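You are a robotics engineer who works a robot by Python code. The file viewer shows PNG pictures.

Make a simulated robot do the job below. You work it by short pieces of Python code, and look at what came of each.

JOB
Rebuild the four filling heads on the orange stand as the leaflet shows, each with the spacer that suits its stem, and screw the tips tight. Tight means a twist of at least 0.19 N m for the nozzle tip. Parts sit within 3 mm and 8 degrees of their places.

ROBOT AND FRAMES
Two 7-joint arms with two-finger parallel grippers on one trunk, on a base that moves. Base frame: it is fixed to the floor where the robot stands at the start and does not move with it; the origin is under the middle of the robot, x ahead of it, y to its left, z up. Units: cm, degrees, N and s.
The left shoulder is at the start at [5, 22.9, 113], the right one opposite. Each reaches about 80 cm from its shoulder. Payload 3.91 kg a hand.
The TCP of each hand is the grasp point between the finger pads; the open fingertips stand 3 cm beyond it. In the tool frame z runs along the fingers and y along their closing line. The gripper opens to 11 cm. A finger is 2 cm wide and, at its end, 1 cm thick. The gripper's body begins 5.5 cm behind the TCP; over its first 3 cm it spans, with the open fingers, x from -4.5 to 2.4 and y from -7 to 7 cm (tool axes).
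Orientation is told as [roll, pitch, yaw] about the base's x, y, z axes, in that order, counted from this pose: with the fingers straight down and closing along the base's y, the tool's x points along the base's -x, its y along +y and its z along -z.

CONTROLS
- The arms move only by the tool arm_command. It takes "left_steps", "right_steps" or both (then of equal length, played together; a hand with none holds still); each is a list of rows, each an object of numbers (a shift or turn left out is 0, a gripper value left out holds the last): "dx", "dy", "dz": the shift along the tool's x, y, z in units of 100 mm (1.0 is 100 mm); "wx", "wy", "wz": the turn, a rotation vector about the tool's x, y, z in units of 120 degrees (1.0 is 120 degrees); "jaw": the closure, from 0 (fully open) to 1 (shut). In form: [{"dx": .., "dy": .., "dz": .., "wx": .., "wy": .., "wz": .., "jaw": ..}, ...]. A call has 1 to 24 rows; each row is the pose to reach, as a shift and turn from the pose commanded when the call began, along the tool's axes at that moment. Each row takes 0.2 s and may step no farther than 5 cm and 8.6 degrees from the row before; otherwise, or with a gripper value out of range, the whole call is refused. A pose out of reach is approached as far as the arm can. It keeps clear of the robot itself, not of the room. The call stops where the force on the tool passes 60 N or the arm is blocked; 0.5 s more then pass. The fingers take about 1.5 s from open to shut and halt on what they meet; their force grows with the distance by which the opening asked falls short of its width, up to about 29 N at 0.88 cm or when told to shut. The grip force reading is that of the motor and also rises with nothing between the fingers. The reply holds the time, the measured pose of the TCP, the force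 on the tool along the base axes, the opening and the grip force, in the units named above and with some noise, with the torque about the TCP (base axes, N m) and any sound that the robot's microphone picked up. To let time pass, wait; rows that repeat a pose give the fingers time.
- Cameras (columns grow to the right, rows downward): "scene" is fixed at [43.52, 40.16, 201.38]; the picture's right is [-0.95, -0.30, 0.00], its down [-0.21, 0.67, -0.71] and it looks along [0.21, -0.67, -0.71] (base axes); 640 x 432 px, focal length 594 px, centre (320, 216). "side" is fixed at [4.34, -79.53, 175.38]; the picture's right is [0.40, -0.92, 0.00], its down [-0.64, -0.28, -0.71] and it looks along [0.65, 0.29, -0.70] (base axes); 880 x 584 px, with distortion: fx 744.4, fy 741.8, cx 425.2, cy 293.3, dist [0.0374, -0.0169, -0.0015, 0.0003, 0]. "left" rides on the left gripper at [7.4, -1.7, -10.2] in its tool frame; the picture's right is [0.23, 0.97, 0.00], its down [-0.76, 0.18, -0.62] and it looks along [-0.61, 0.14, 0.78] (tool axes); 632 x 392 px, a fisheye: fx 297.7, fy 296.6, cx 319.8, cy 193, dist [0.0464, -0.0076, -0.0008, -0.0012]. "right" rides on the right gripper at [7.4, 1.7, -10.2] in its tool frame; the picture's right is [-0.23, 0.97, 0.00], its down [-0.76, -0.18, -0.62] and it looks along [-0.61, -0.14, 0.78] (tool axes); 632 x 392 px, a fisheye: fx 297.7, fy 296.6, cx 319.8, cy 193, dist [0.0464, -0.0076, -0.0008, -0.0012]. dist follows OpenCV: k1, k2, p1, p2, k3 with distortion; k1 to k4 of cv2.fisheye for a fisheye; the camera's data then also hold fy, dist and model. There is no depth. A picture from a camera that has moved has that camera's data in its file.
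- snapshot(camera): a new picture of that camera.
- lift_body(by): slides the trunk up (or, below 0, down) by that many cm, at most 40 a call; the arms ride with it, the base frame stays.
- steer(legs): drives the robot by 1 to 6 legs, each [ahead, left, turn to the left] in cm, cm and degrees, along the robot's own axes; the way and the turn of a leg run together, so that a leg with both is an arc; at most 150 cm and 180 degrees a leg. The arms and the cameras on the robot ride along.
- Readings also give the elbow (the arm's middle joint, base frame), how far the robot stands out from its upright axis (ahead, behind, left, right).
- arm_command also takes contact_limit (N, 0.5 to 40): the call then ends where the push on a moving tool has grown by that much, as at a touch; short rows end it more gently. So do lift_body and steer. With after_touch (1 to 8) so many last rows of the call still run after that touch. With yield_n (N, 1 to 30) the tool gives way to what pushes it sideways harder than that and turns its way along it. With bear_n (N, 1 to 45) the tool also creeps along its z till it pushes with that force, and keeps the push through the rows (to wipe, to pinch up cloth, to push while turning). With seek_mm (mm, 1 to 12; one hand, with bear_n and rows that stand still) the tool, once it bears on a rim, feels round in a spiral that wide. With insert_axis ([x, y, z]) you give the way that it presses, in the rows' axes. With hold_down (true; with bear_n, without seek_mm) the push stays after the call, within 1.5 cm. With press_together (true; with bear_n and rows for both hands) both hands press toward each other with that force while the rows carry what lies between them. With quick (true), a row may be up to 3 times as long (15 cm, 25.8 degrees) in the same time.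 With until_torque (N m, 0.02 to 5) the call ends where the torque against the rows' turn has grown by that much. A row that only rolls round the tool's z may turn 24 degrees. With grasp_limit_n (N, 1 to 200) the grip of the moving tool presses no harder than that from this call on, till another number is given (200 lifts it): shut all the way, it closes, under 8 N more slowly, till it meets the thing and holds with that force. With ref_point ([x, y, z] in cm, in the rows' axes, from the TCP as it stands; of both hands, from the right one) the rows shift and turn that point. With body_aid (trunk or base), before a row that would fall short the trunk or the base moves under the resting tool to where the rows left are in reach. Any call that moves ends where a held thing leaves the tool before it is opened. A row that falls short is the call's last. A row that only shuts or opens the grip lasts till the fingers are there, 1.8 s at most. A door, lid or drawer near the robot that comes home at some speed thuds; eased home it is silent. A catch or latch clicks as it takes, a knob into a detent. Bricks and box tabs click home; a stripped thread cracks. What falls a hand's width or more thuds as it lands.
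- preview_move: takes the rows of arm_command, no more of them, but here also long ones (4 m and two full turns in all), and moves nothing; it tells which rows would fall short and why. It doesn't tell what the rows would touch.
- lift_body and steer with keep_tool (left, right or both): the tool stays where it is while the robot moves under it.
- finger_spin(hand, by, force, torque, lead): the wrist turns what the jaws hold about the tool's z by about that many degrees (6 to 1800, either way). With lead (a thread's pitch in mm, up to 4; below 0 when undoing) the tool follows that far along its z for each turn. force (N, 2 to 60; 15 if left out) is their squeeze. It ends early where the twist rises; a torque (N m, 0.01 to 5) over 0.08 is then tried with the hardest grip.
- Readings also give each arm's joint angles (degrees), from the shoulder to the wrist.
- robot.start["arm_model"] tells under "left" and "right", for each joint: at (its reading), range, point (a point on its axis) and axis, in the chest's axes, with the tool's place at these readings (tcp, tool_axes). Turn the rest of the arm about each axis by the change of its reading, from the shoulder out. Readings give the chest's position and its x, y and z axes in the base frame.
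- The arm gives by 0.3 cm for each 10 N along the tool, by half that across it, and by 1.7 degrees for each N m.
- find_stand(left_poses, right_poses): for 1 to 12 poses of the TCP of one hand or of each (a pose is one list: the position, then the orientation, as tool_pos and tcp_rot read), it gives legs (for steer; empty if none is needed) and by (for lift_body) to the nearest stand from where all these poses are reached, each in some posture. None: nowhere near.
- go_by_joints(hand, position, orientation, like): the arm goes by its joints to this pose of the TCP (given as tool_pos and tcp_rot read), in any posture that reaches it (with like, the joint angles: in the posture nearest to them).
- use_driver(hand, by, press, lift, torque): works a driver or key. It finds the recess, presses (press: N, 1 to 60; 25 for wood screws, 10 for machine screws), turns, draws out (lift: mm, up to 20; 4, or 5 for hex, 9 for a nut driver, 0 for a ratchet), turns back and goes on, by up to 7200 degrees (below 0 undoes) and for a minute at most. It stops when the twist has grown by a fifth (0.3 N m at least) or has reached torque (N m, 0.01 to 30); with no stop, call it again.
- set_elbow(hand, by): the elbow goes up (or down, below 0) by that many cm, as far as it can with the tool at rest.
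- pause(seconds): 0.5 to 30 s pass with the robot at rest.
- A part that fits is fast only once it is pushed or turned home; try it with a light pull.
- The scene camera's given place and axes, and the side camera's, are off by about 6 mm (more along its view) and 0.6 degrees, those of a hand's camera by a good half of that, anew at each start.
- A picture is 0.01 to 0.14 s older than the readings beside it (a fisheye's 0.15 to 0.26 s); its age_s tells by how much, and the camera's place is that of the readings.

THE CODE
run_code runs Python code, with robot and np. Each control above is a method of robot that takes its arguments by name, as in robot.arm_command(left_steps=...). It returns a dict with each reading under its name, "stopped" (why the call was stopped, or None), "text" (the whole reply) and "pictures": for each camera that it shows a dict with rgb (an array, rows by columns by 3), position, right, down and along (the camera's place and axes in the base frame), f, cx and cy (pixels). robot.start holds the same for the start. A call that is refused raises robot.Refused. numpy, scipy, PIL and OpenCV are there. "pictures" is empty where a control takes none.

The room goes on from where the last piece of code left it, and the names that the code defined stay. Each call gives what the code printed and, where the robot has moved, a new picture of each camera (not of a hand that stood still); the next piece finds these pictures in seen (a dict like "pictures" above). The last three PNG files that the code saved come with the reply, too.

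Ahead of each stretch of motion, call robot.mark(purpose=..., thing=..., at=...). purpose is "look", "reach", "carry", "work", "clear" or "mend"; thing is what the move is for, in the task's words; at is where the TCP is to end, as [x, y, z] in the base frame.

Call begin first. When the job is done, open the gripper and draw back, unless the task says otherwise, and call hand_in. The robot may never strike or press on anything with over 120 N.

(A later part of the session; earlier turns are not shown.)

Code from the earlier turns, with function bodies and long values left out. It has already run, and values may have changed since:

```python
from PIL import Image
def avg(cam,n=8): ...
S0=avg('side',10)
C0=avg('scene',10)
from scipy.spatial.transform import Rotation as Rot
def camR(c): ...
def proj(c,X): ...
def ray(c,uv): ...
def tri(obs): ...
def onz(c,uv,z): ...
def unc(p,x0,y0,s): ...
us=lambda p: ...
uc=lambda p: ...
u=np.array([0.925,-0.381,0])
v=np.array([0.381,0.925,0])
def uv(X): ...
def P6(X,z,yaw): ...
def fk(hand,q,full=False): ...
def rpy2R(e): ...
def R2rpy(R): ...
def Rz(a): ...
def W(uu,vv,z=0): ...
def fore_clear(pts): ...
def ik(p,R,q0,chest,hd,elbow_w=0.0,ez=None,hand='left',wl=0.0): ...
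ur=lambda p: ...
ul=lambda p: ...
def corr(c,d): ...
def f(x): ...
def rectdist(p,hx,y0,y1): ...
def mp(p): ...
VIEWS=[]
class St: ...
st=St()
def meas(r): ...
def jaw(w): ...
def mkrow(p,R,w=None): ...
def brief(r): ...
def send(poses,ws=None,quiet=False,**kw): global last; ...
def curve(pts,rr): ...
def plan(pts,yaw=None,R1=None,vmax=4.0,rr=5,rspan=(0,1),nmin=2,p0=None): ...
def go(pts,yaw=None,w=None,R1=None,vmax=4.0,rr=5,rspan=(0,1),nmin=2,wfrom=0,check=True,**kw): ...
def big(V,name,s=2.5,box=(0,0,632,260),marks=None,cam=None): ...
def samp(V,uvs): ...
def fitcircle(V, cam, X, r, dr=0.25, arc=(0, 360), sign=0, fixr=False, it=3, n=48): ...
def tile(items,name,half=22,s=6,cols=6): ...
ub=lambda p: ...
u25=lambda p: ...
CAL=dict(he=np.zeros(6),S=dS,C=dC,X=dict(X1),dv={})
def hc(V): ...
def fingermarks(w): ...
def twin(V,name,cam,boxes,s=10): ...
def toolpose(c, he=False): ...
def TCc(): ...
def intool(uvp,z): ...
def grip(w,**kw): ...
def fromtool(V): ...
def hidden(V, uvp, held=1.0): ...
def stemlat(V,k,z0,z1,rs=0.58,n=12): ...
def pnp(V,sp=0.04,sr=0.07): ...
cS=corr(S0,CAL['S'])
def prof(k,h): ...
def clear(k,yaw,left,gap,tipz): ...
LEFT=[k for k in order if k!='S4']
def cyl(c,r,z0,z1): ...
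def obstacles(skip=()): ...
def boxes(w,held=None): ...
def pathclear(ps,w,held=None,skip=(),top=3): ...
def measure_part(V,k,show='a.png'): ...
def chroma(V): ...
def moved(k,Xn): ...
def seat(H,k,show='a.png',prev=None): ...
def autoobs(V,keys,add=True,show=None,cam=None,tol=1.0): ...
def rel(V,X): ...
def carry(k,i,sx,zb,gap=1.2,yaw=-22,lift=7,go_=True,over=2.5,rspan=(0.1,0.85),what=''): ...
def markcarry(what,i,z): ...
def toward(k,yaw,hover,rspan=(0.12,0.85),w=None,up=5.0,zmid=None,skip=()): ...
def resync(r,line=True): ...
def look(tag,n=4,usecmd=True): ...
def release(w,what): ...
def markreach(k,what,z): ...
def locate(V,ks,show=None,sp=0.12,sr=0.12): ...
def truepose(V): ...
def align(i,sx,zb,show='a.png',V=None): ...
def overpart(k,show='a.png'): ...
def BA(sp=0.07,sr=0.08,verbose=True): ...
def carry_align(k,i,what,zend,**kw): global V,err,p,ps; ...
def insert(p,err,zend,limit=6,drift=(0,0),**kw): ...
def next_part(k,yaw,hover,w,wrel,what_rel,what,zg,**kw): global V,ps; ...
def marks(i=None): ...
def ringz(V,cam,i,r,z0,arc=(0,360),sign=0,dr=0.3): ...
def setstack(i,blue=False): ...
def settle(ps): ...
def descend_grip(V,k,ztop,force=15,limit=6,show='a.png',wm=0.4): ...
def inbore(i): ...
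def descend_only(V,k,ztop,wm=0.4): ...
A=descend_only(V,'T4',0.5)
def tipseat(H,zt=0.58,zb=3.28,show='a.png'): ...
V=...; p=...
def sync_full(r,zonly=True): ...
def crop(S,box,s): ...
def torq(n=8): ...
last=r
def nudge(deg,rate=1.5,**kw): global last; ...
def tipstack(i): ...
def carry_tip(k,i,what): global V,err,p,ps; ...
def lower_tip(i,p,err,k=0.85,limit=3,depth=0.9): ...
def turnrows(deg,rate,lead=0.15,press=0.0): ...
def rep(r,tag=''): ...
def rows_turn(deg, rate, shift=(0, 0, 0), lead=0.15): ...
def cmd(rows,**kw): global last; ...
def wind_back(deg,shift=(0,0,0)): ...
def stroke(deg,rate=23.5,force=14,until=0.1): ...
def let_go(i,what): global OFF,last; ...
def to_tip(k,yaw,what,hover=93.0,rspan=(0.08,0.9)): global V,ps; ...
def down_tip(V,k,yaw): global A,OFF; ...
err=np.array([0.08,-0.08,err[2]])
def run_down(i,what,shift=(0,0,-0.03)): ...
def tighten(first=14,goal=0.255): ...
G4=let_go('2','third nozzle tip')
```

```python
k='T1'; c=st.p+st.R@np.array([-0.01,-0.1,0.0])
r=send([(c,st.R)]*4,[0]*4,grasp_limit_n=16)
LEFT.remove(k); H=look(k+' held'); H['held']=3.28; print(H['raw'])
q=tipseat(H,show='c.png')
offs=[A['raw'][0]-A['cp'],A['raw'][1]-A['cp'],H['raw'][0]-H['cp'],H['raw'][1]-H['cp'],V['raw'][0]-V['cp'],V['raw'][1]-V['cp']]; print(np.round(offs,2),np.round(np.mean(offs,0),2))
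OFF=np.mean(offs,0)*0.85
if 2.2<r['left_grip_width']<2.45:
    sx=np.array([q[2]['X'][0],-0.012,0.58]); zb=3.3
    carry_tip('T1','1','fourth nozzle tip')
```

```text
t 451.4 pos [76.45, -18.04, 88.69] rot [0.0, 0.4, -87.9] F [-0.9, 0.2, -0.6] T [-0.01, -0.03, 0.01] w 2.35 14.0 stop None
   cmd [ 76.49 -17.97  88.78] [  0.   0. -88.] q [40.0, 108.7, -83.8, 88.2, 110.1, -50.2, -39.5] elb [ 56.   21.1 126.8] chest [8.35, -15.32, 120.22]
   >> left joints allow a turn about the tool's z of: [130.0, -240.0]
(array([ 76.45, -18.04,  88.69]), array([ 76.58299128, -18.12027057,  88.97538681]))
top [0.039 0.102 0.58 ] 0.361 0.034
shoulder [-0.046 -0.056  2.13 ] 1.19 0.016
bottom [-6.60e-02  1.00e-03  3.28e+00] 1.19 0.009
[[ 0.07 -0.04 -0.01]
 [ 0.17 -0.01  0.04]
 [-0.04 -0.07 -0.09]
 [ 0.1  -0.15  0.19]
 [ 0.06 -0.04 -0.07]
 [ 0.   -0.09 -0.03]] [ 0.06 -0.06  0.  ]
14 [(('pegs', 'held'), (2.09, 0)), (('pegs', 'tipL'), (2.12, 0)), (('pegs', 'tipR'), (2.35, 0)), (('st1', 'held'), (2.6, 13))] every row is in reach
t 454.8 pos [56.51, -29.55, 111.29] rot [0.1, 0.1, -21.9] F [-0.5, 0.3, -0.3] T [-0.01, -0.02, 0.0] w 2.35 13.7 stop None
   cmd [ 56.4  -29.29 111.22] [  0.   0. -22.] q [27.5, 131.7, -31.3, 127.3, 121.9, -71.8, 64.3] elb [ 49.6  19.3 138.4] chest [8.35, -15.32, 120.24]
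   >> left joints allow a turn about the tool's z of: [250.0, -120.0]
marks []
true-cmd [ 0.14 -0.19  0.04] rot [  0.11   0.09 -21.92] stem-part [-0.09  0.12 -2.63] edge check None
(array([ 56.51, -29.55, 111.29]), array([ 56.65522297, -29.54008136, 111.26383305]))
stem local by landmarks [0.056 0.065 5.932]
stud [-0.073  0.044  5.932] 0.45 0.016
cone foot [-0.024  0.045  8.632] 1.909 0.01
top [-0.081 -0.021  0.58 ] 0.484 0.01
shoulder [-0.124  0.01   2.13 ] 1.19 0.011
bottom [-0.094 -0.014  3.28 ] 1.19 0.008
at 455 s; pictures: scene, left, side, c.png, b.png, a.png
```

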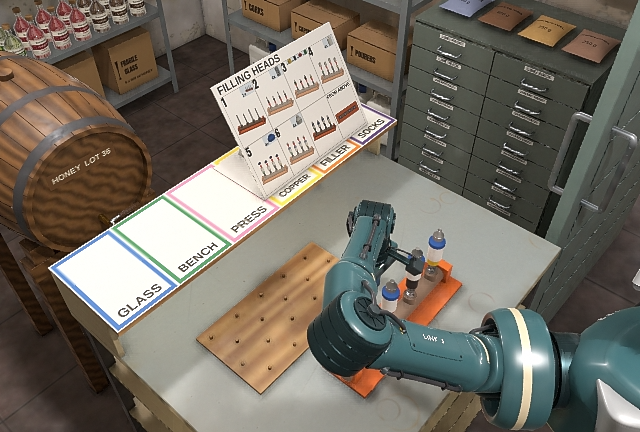

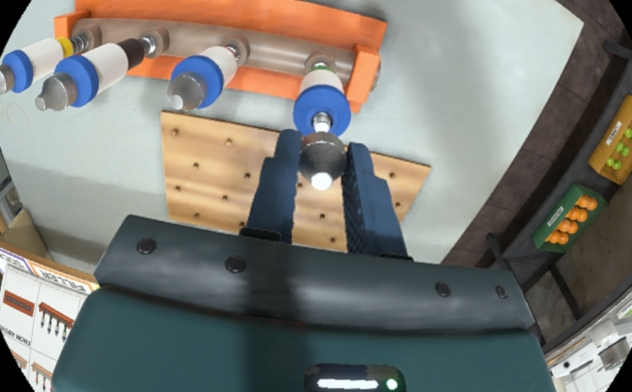

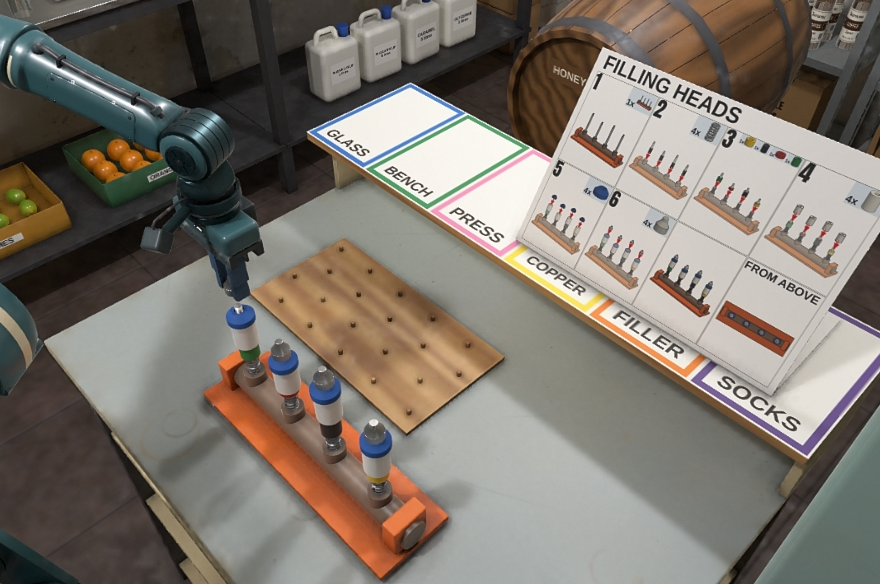

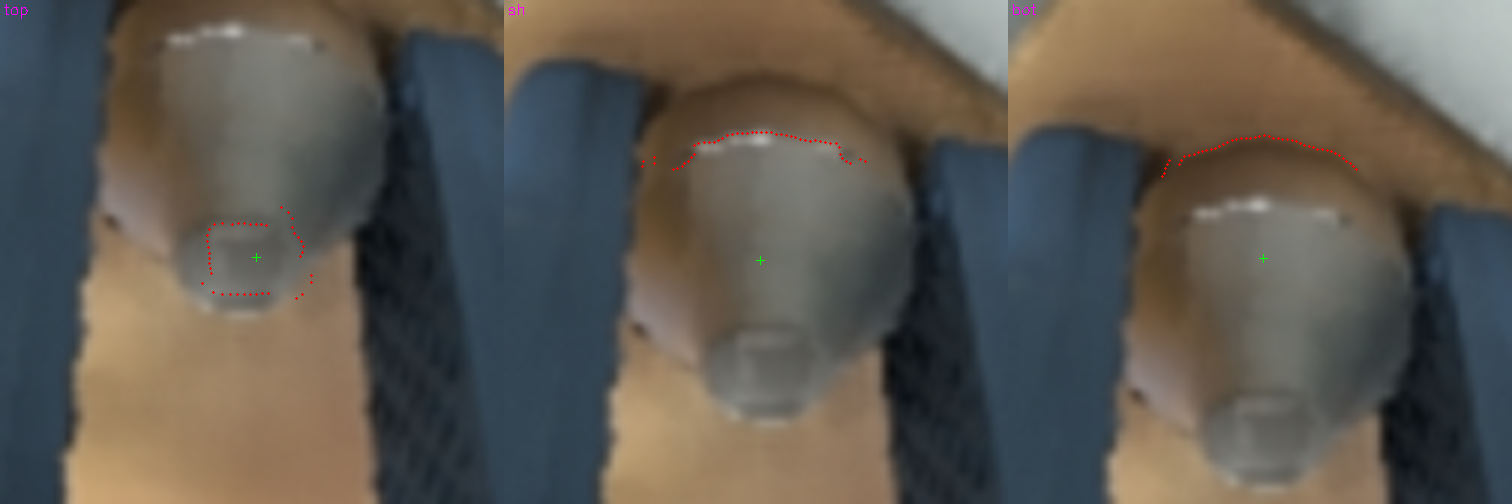

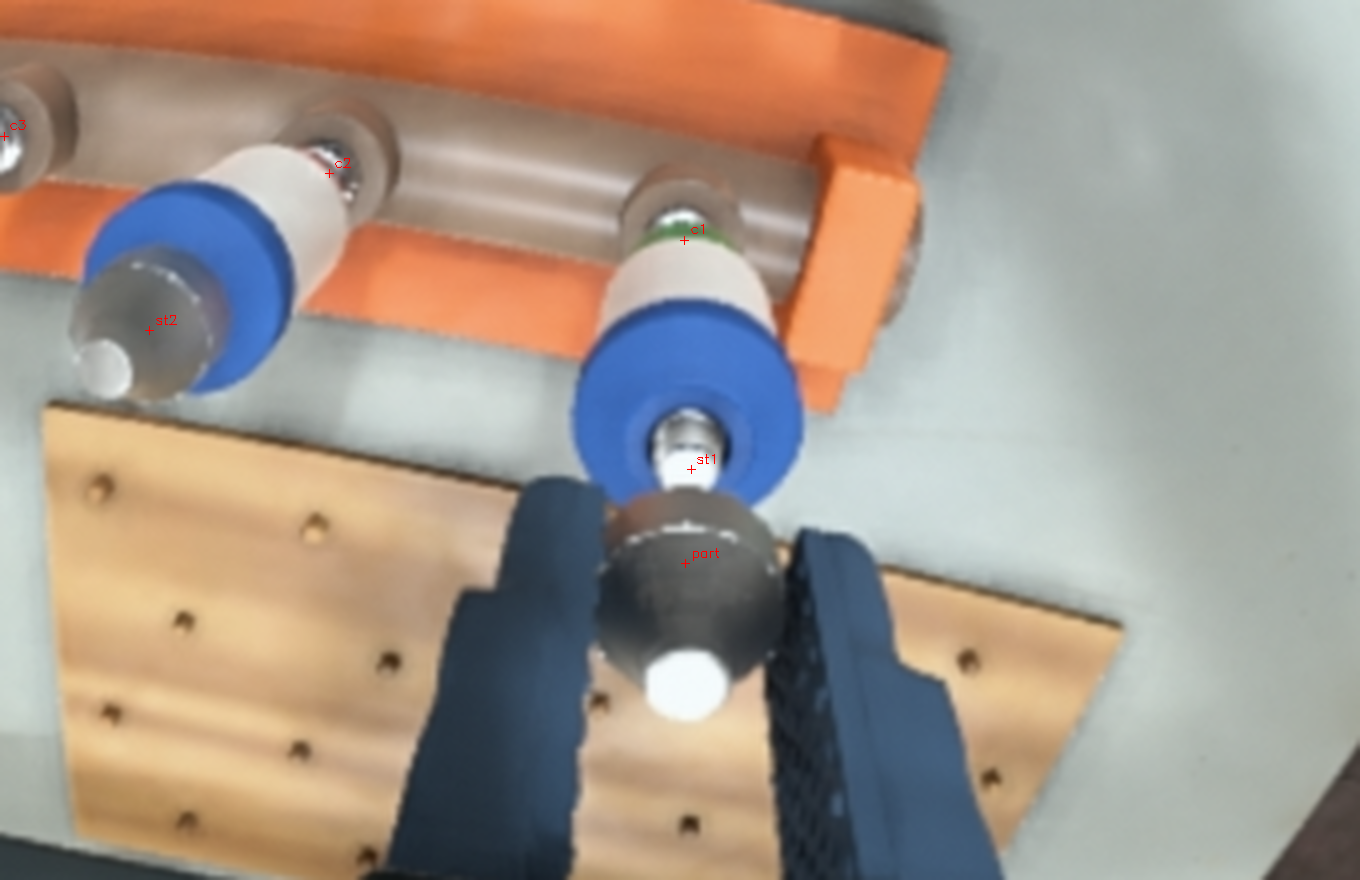

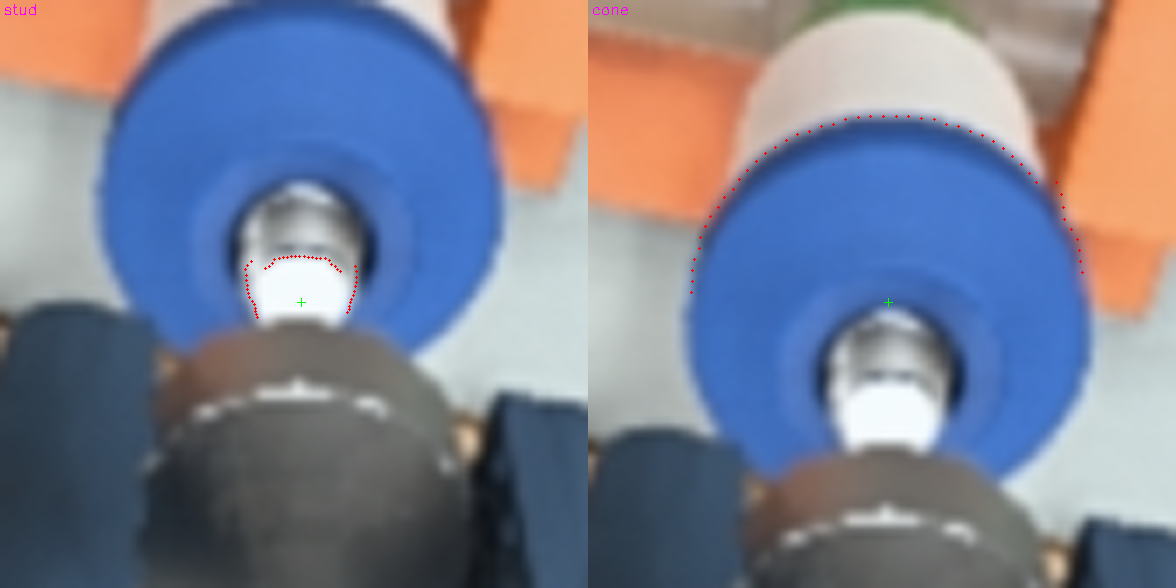

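```python
err=np.array([-0.03,0.077,err[2]])
V2,loc=lower_tip('1',p,err,k=1.0)
```

```text
t 457.1 pos [56.59, -29.23, 108.54] rot [0.1, 0.2, -21.9] F [-1.4, -0.4, 0.5] T [-0.02, 0.01, -0.01] w 2.35 13.8 stop stopped in row 9 (left hand): the force on the tool changed by as much as was asked; the commanded pose now lies on the row's line, as far along as the tool got
   cmd [ 56.37 -29.21 107.69] [  0.   0. -22.] q [26.2, 130.0, -34.5, 129.1, 117.9, -67.6, 65.9] elb [ 49.9  19.2 137.9] chest [8.34, -15.32, 120.24]
   >> left joints allow a turn about the tool's z of: [240.0, -120.0]
   >> stopped in row 9 (left hand): the force on the tool changed by as much as was asked; the commanded pose now lies on the row's line, as far along as the tool got
   resync [ 56.37 -29.21 108.54]
rim below stud top by 0.06
[] [ 56.53 -29.28 108.51] [ 0.17 -0.06 -0.02] [  0.11   0.18 -21.93] stem local [-0.02 -0.11  3.18]
top [-0.076 -0.019  0.58 ] 0.479 0.01
shoulder [-1.29e-01 -1.00e-03  2.13e+00] 1.19 0.012
bottom [-6.40e-02 -2.00e-03  3.28e+00] 1.19 0.018
at 457 s; pictures: scene, left, side
```

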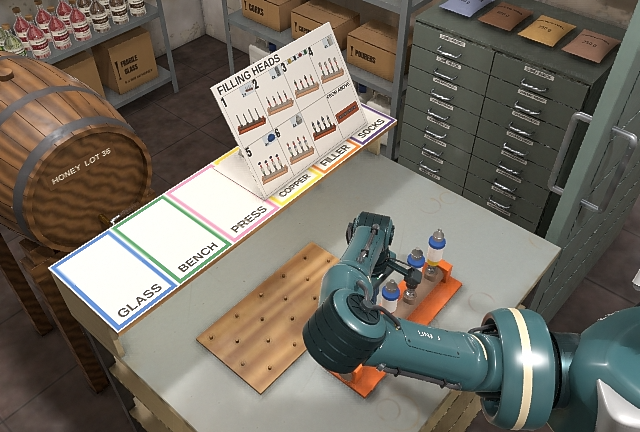

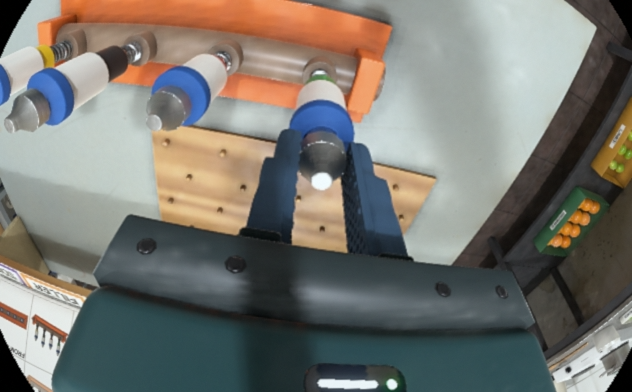

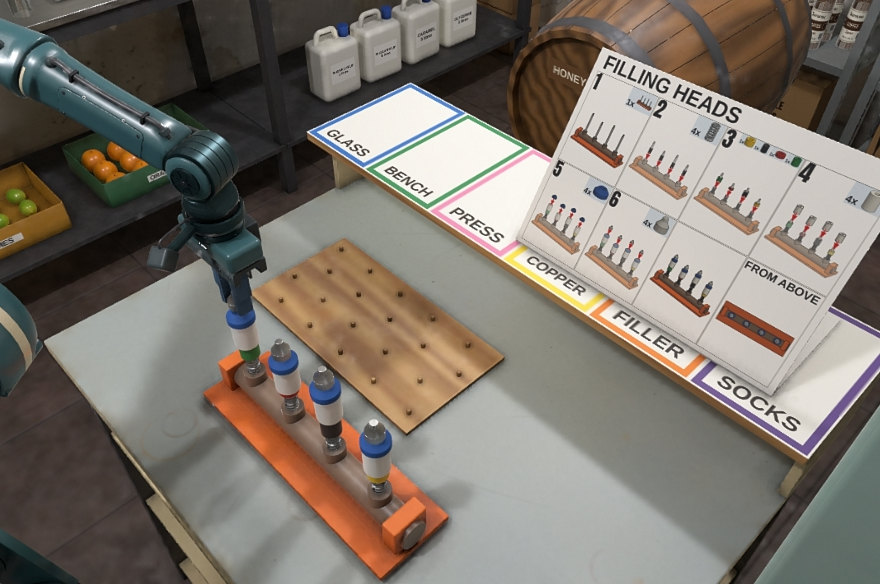

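```python
W2=avg('left',10); c=TCc(); print(V2['raw'])
z=108.52-105.33
r3=fitcircle(W2,c,[0,0,z+2.7],1.89,dr=0.25,arc=(-75,75),sign=1); print('cone foot',np.round(r3['X'],3),r3['r'],r3['rms'])
r3f=fitcircle(W2,c,[0,0,z+2.7],1.9,dr=0.25,arc=(-75,75),sign=1,fixr=True); print('cone foot fixed r',np.round(r3f['X'],3))
for tag,i in(('tip on st4','4'),('tip on st3','3'),('tip on st2','2')):
    Vr=[x for x in VIEWS if x['tag']==tag][-1]; zz=rel(Vr,CAL['X']['st'+i])[2]
    q=fitcircle(Vr,c,[0,0,zz+2.7],1.9,dr=0.25,arc=(-75,75),sign=1,fixr=True); print(tag,round(zz,2),np.round(q['X'],3))
tile([(W2,c,'cone',r3f)],'a.png',half=55,s=7,cols=1)
```

```text
(array([ 56.59, -29.23, 108.54]), array([ 56.59539105, -29.33628057, 108.45732599]))
cone foot [-0.079 -0.009  5.89 ] 1.904630835537797 0.006008201996556273
cone foot fixed r [-0.074 -0.01   5.89 ]
tip on st4 2.69 [-0.05  -0.     5.386]
tip on st3 2.68 [-2.000e-03 -4.100e-02  5.385e+00]
tip on st2 2.76 [ 4.000e-03 -5.100e-02  5.459e+00]
at 457 s; pictures: a.png
```

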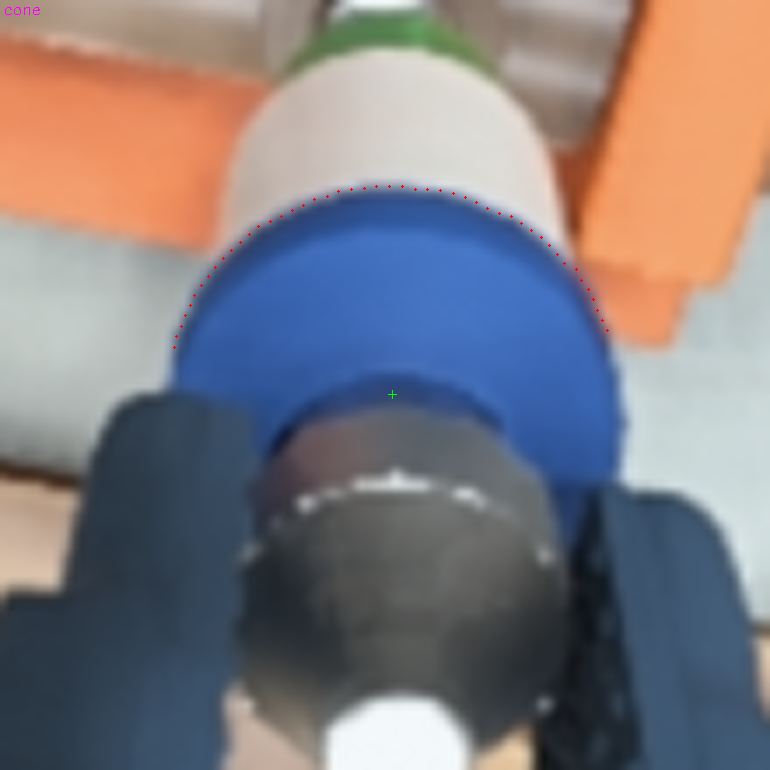

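```python
z0=105.33+zb; c0=st.p+[-0.055,-0.025,0]
zs=[c0[2],c0[2]-0.05]+list(np.arange(c0[2]-0.2,z0-0.9,-0.15))
r=send([(np.array([c0[0],c0[1],z]),st.R) for z in zs],contact_limit=3.5)
if r['stopped']: resync(r)
V2=look('tip on st1 b'); print(V2['raw'],'depth',round(z0-(V2['raw'][0][2]+V2['raw'][1][2])/2,2))
q=tipseat(V2,show=None)
```

```text
t 459.2 pos [56.53, -29.38, 107.97] rot [0.1, 0.1, -21.9] F [-0.2, 0.5, -0.6] T [-0.01, -0.04, -0.02] w 2.34 14.3 stop stopped in row 7 (left hand): the force on the tool changed by as much as was asked; the commanded pose now lies on the row's line, as far along as the tool got
   cmd [ 56.31 -29.24 107.74] [  0.   0. -22.] q [25.9, 129.7, -34.9, 129.4, 117.2, -67.0, 66.4] elb [ 49.9  19.2 138.1] chest [8.35, -15.32, 120.24]
   >> left joints allow a turn about the tool's z of: [240.0, -120.0]
   >> stopped in row 7 (left hand): the force on the tool changed by as much as was asked; the commanded pose now lies on the row's line, as far along as the tool got
   resync [ 56.31 -29.24 107.97]
(array([ 56.53, -29.38, 107.97]), array([ 56.45417182, -29.49113524, 108.04904008])) depth 0.62
top [-0.058 -0.013  0.58 ] 0.478 0.009
shoulder [-0.018 -0.035  2.13 ] 1.19 0.03
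bottom [-0.081 -0.009  3.28 ] 1.19 0.005
at 459 s; pictures: scene, left, side
```

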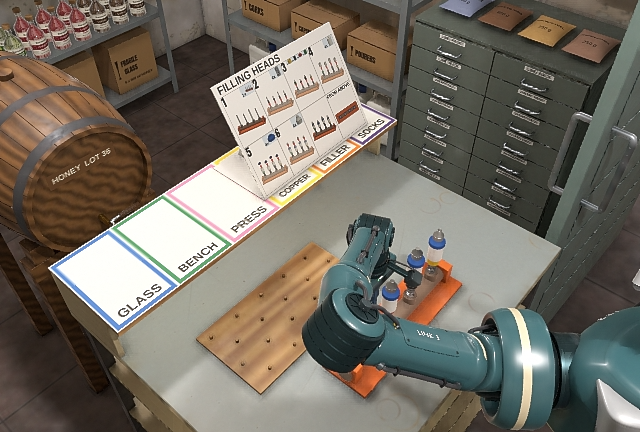

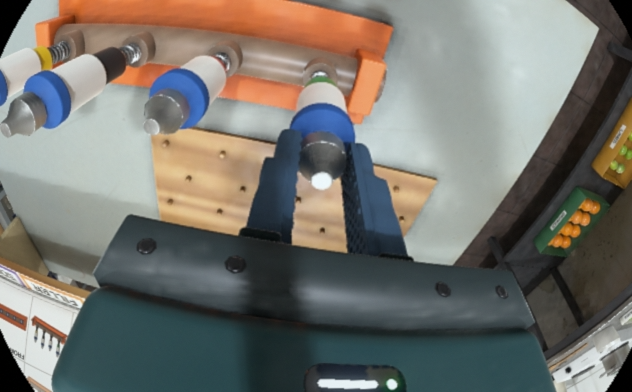

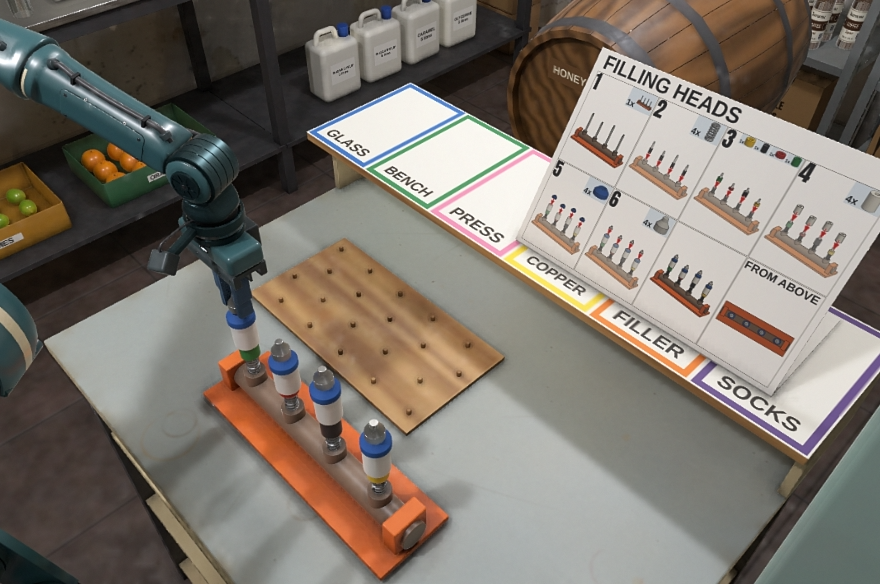

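```python
def run_down2(i,what,e):
    s=CAL['X']['st'+i]; e=np.array([e[0],e[1],0.])
    first=last['left_joint angles'][6]+157
    rows=rows_turn(first,23.5,shift=(0,0,-0.03))
    for row in rows:
        d=e-Rot.from_rotvec([0,0,np.radians(120*row['wz'])]).apply(e); row['dx']+=float(d[0]/10); row['dy']+=float(d[1]/10)
    pv=robot.preview_move(left_steps=rows)['text']; print(pv)
    if 'every row' not in pv: return
    robot.mark(purpose='work',thing=what,at=[float(s[0]),float(s[1]),float(s[2]+2.28)])
    r=cmd(rows,until_torque=0.1,grasp_limit_n=14); rep(r,'stroke 1 (%d)'%first)
    ok=lambda r:not r['stopped'] and abs(r['left_wrist_force'][2])<3.5 and np.hypot(*r['left_wrist_force'][:2])<6
    if not ok(r): return r
    for j in (2,3):
        r=wind_back(315,shift=st.R@e if j==2 else (0,0,0)); rep(r,'back')
        if r['stopped']: return r
        r=stroke(315); rep(r,'stroke %d'%j)
        if not ok(r): return r
    r=wind_back(315); rep(r,'back')
    if r['stopped']: return r
    r=stroke(300,rate=13.7,until=0.1); rep(r,'stroke 4'); return r
r=run_down2('1','fourth nozzle tip',(-0.055,-0.005))
```

```text
every row is in reach
stroke 1 (223) t 461.8 pos [56.47, -29.41, 107.99] rot [-0.2, -0.3, 114.7] j7 -148.8 F [-0.2, 2.8, 0.1] T [0.01, 0.08, 0.03] w 2.34 14.7 elb [58.25, 0.41, 128.42] ["left joints allow a turn about the tool's z of: [20.0, -340.0]"]
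back t 465.7 pos [56.54, -29.39, 107.86] rot [0.2, 0.0, 69.9] j7 154.5 F [0.1, 0.3, 0.6] T [-0.06, 0.02, 0.03] w 3.1 0.0 elb [52.49, -2.74, 140.41] ["left joints allow a turn about the tool's z of: [340.0, -30.0]"]
stroke 2 t 469.7 pos [56.42, -29.45, 107.83] rot [0.0, -0.3, 114.7] j7 -148.7 F [-2.8, -0.7, -0.4] T [-0.02, -0.02, 0.04] w 2.31 12.1 elb [58.07, 0.82, 127.36] ["left joints allow a turn about the tool's z of: [20.0, -340.0]"]
back t 473.6 pos [56.52, -29.46, 107.8] rot [0.5, 0.0, 70.1] j7 155.7 F [0.5, 0.0, 0.1] T [-0.01, 0.04, 0.02] w 3.13 0.2 elb [52.87, -2.62, 139.73] ["left joints allow a turn about the tool's z of: [340.0, -30.0]"]
stroke 3 t 477.9 pos [56.48, -29.4, 107.63] rot [-0.2, 0.0, 114.6] j7 -148.6 F [-1.2, -0.1, 0.2] T [0.01, 0.04, -0.02] w 2.31 13.0 elb [58.09, 0.57, 127.52] ["left joints allow a turn about the tool's z of: [20.0, -340.0]"]
back t 481.9 pos [56.49, -29.29, 107.65] rot [0.2, 0.0, 70.0] j7 156.7 F [0.3, 1.0, -0.1] T [0.01, 0.03, 0.0] w 3.11 0.0 elb [53.41, -2.26, 139.4] ["left joints allow a turn about the tool's z of: [340.0, -30.0]"]
stroke 4 t 486.8 pos [56.53, -29.49, 107.54] rot [-0.2, 0.1, -150.0] j7 -54.1 F [0.9, 0.1, 1.2] T [-0.01, 0.02, -0.13] w 2.29 13.6 elb [57.69, 0.58, 129.37] ["left joints allow a turn about the tool's z of: [120.0, -240.0]", 'stopped in row 19 (left hand): the torque grew by the amount asked; the commanded pose is now the measured one']
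at 487 s; pictures: scene, left, side
```

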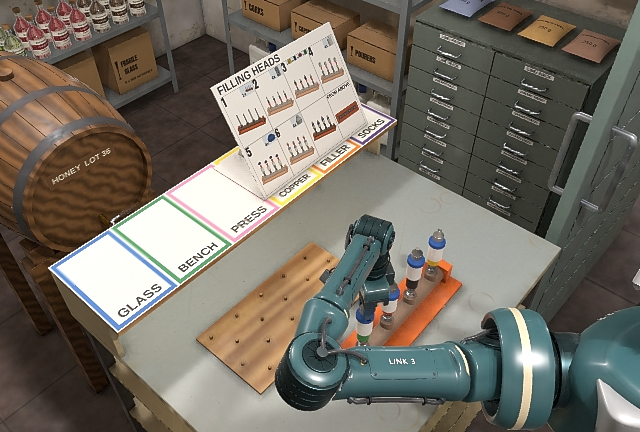

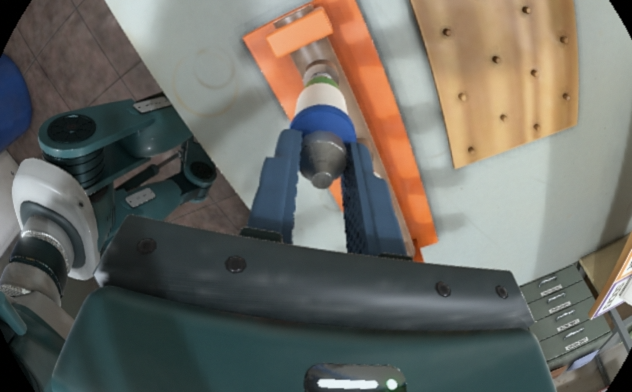

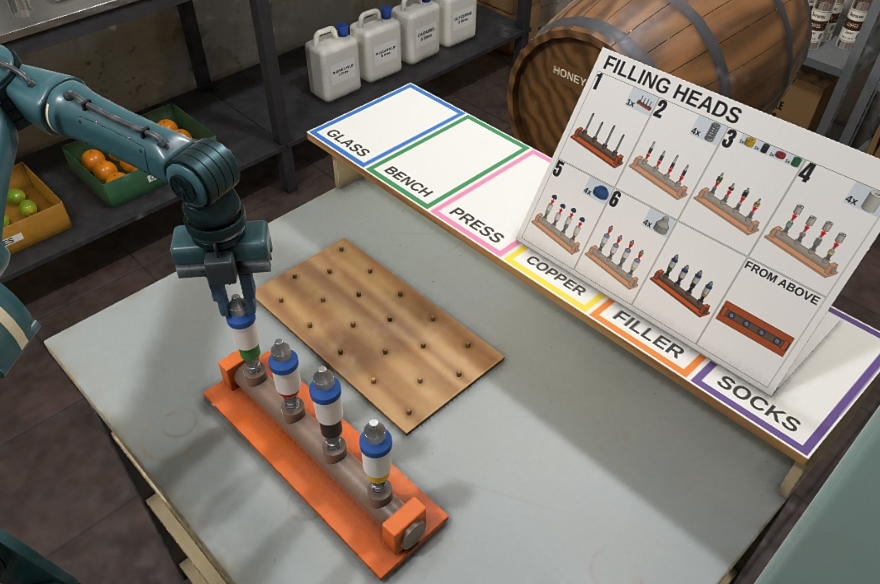

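```python
r=tighten(first=11)
```

```text
tighten t 488.0 pos [56.53, -29.48, 107.54] rot [-0.2, 0.0, -160.1] j7 -64.0 F [-0.6, 0.2, -0.7] T [0.0, 0.0, 0.29] w 2.28 28.3 elb [57.83, 0.5, 129.01] ["left joints allow a turn about the tool's z of: [110.0, -260.0]"]
at 488 s; pictures: scene, left, side
```

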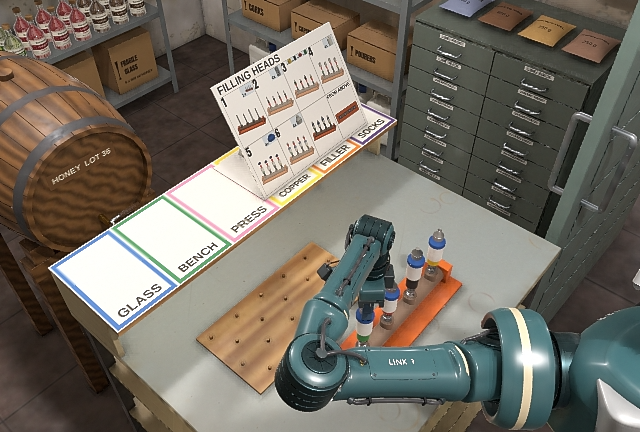

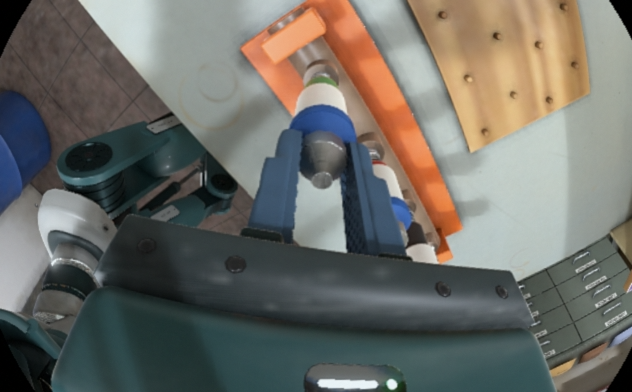

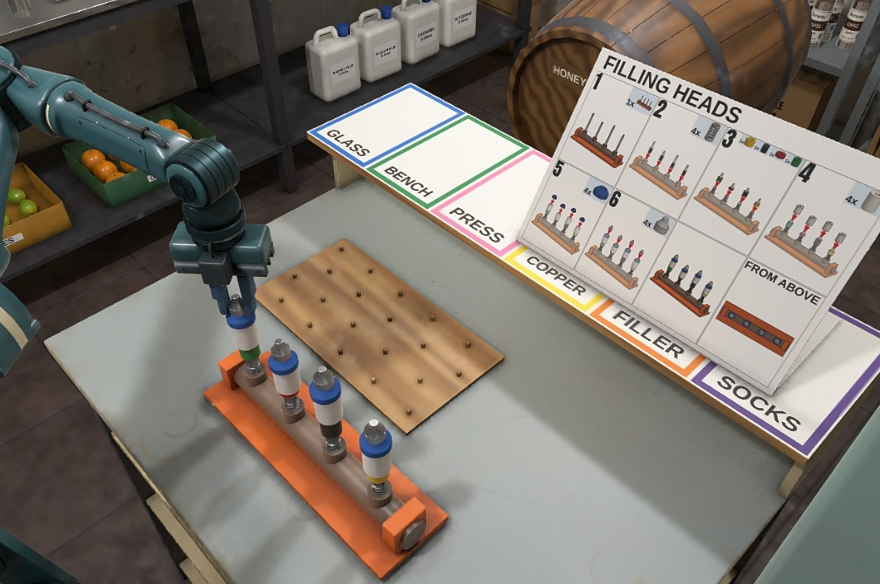

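```python
G5=let_go('1','fourth nozzle tip')
p0=st.p.copy(); U=np.r_[u[:2],0]; Vv=np.r_[v[:2],0]
end=p0+Vv*20+U*2+[0,0,11]
ps=plan([p0+[0,0,8],end],yaw=-130,rr=[4],rspan=(0.2,1))
cl=pathclear(ps,3.4,top=4); pv=robot.preview_move(left_steps=[mkrow(p,R) for p,R in ps])['text']; print(len(ps),cl,pv)
if 'every row' in pv and cl[0][1][0]>0.3:
    robot.mark(purpose='clear',thing='filling heads',at=[float(x) for x in end])
    ps=settle(ps); r=send(ps,[3.4]*2+[11.0]*(len(ps)-2))
Sf=avg('side',12); Cf=avg('scene',12)
Image.fromarray(crop(Sf,(195,280,465,584),4)).save('a.png')
Image.fromarray(crop(Cf,(305,215,475,410),6)).save('b.png')
```

```text
t 488.5 pos [56.52, -29.48, 107.54] rot [-0.2, 0.2, -160.8] F [0.0, -0.2, 0.1] T [0.0, -0.07, 0.0] w 3.35 0.2 stop None
   cmd [ 56.54 -29.39 107.49] [-2.000e-01  1.000e-01 -1.608e+02] q [48.7, 114.6, -45.7, 129.8, 105.9, -84.3, -64.6] elb [ 53.3  22.5 129. ] chest [8.28, -15.41, 120.34]
   >> left joints allow a turn about the tool's z of: [110.0, -260.0]
10 [(('st1', 'tipL'), (0.49, 0)), (('st1', 'tipR'), (0.51, 0)), (('st1', 'fL'), (1.23, 0)), (('st1', 'fR'), (1.27, 0))] every row is in reach
t 491.1 pos [66.0, -11.59, 118.46] rot [-0.1, -0.2, -129.8] F [0.4, -0.5, 0.3] T [-0.01, -0.01, -0.01] w 11.02 0.0 stop None
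   cmd [ 66.01 -11.66 118.49] [   0.    0. -130.] q [64.5, 141.1, -54.3, 109.8, 115.3, -100.2, -77.3] elb [ 39.   27.4 131.1] chest [8.28, -15.41, 120.34]
   >> left joints allow a turn about the tool's z of: [100.0, -250.0]
at 491 s; pictures: scene, left, side, a.png, b.png
```

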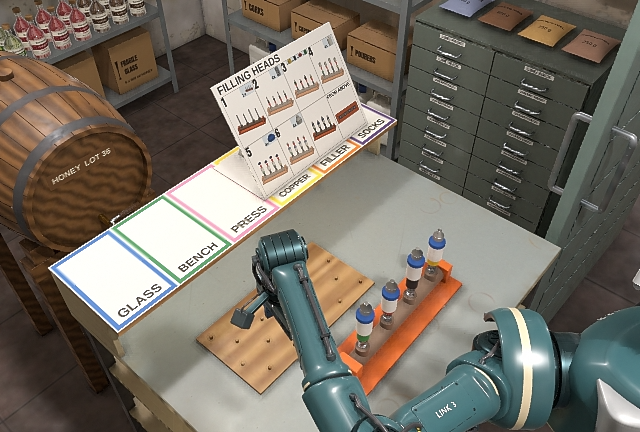

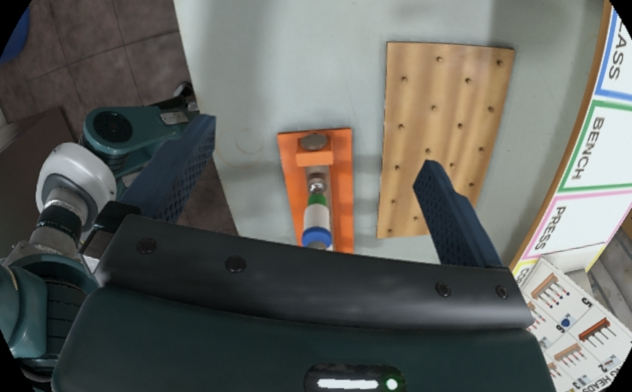

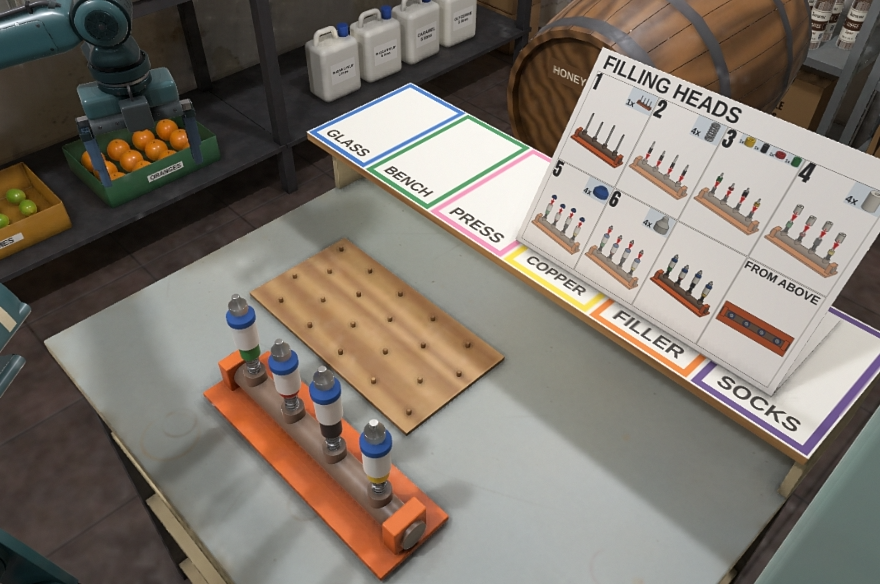

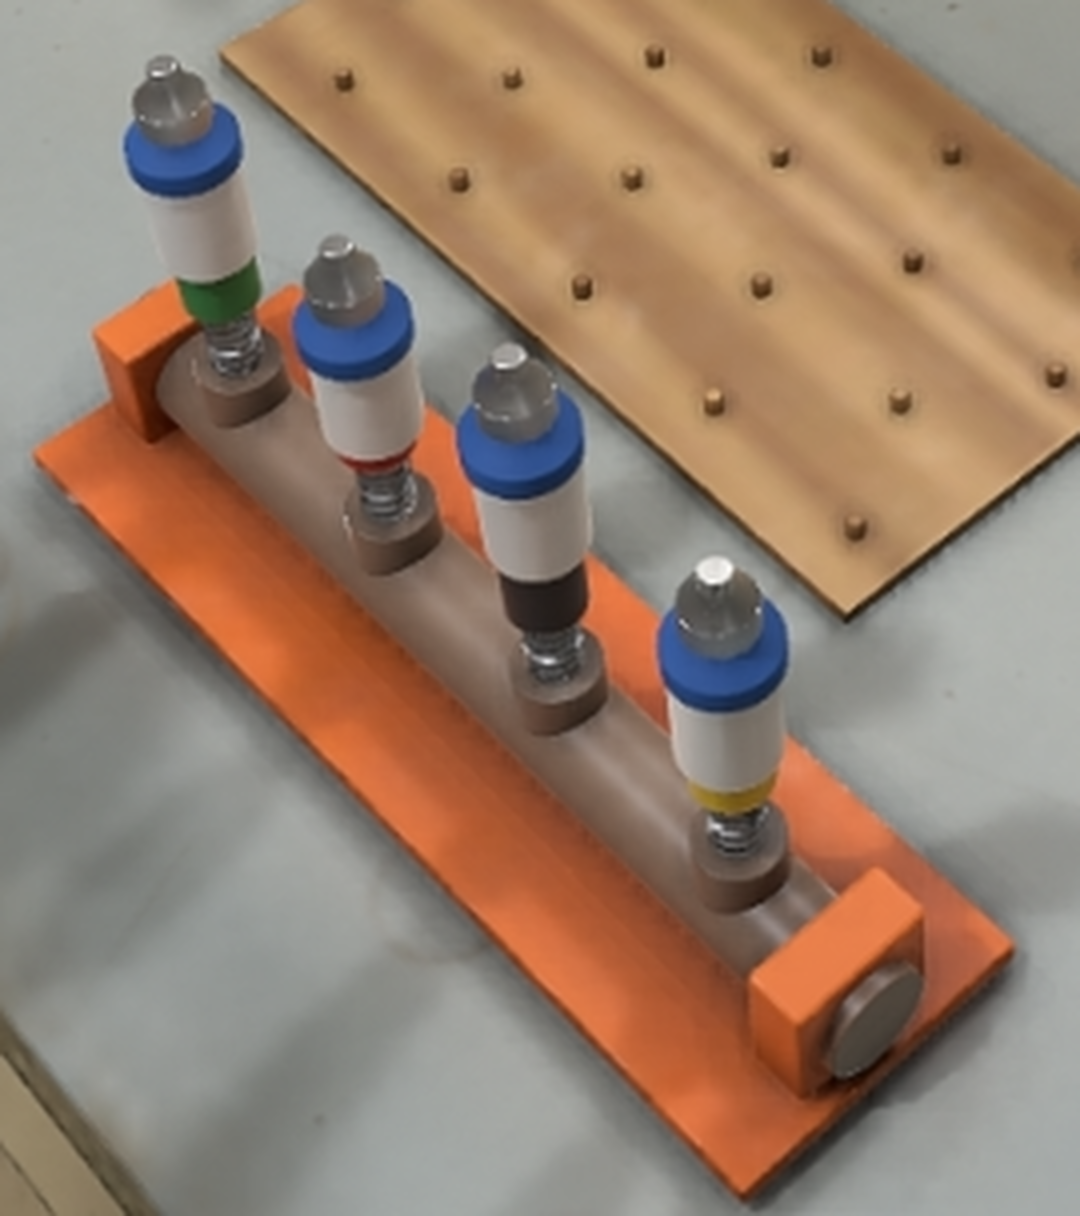

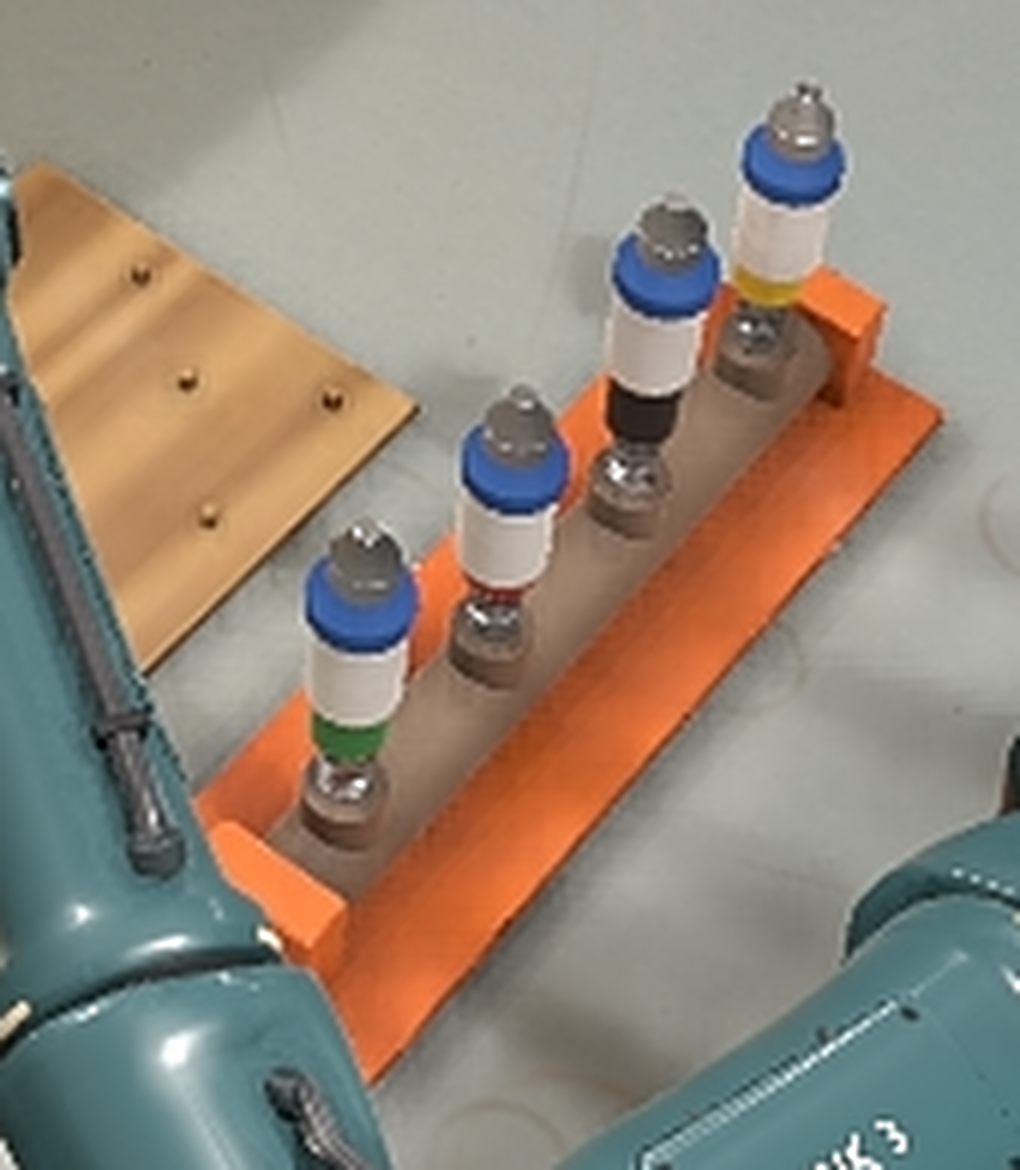

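```python
its=[]
for i in '1234':
    s=CAL['X']['st'+i]
    for nm,r_,z_,arc,sg in(('tip top',0.47,s[2]+1.7,(0,360),0),('cone foot',1.89,s[2]-2.7,(-70,70),1)):
        z=z_
        for it in range(3):
            res=fitcircle(Sf,cS,[s[0],s[1],z],r_,dr=0.25,arc=arc,sign=sg,fixr=True)
            d=ray(cS,res['uv']); dh=d[:2]; t=((s[:2]-cS['position'][:2])@dh)/(dh@dh); X=cS['position']+t*d; z=X[2]
        print(i,nm,'above stem top',round(z-s[2],2),'lateral',np.round(X[:2]-s[:2],2)); its.append((Sf,cS,i+nm,res))
tile(its,'a.png',half=24,s=6,cols=4)
d1=np.abs(Sf['rgb'].astype(float)-S0['rgb']).max(2); d2=np.abs(Cf['rgb'].astype(float)-C0['rgb']).max(2)
im=np.zeros((584,880+640),np.uint8); im[:,:880]=np.clip(d1*3,0,255); im[:432,880:]=np.clip(d2*3,0,255); Image.fromarray(im).save('b.png')
Image.fromarray(crop(Sf,(510,40,880,400),3.5)).save('c.png')
```

```text
1 tip top above stem top 1.7 lateral [-0.03  0.03]
1 cone foot above stem top -2.59 lateral [-0.01  0.01]
2 tip top above stem top 1.75 lateral [-0.04  0.04]
2 cone foot above stem top -2.67 lateral [-0.    0.01]
3 tip top above stem top 1.7 lateral [-0.  0.]
3 cone foot above stem top -2.75 lateral [-0.03  0.04]
4 tip top above stem top 1.67 lateral [-0.02  0.04]
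4 cone foot above stem top -2.67 lateral [-0.01  0.02]
at 491 s; pictures: a.png, b.png, c.png
```

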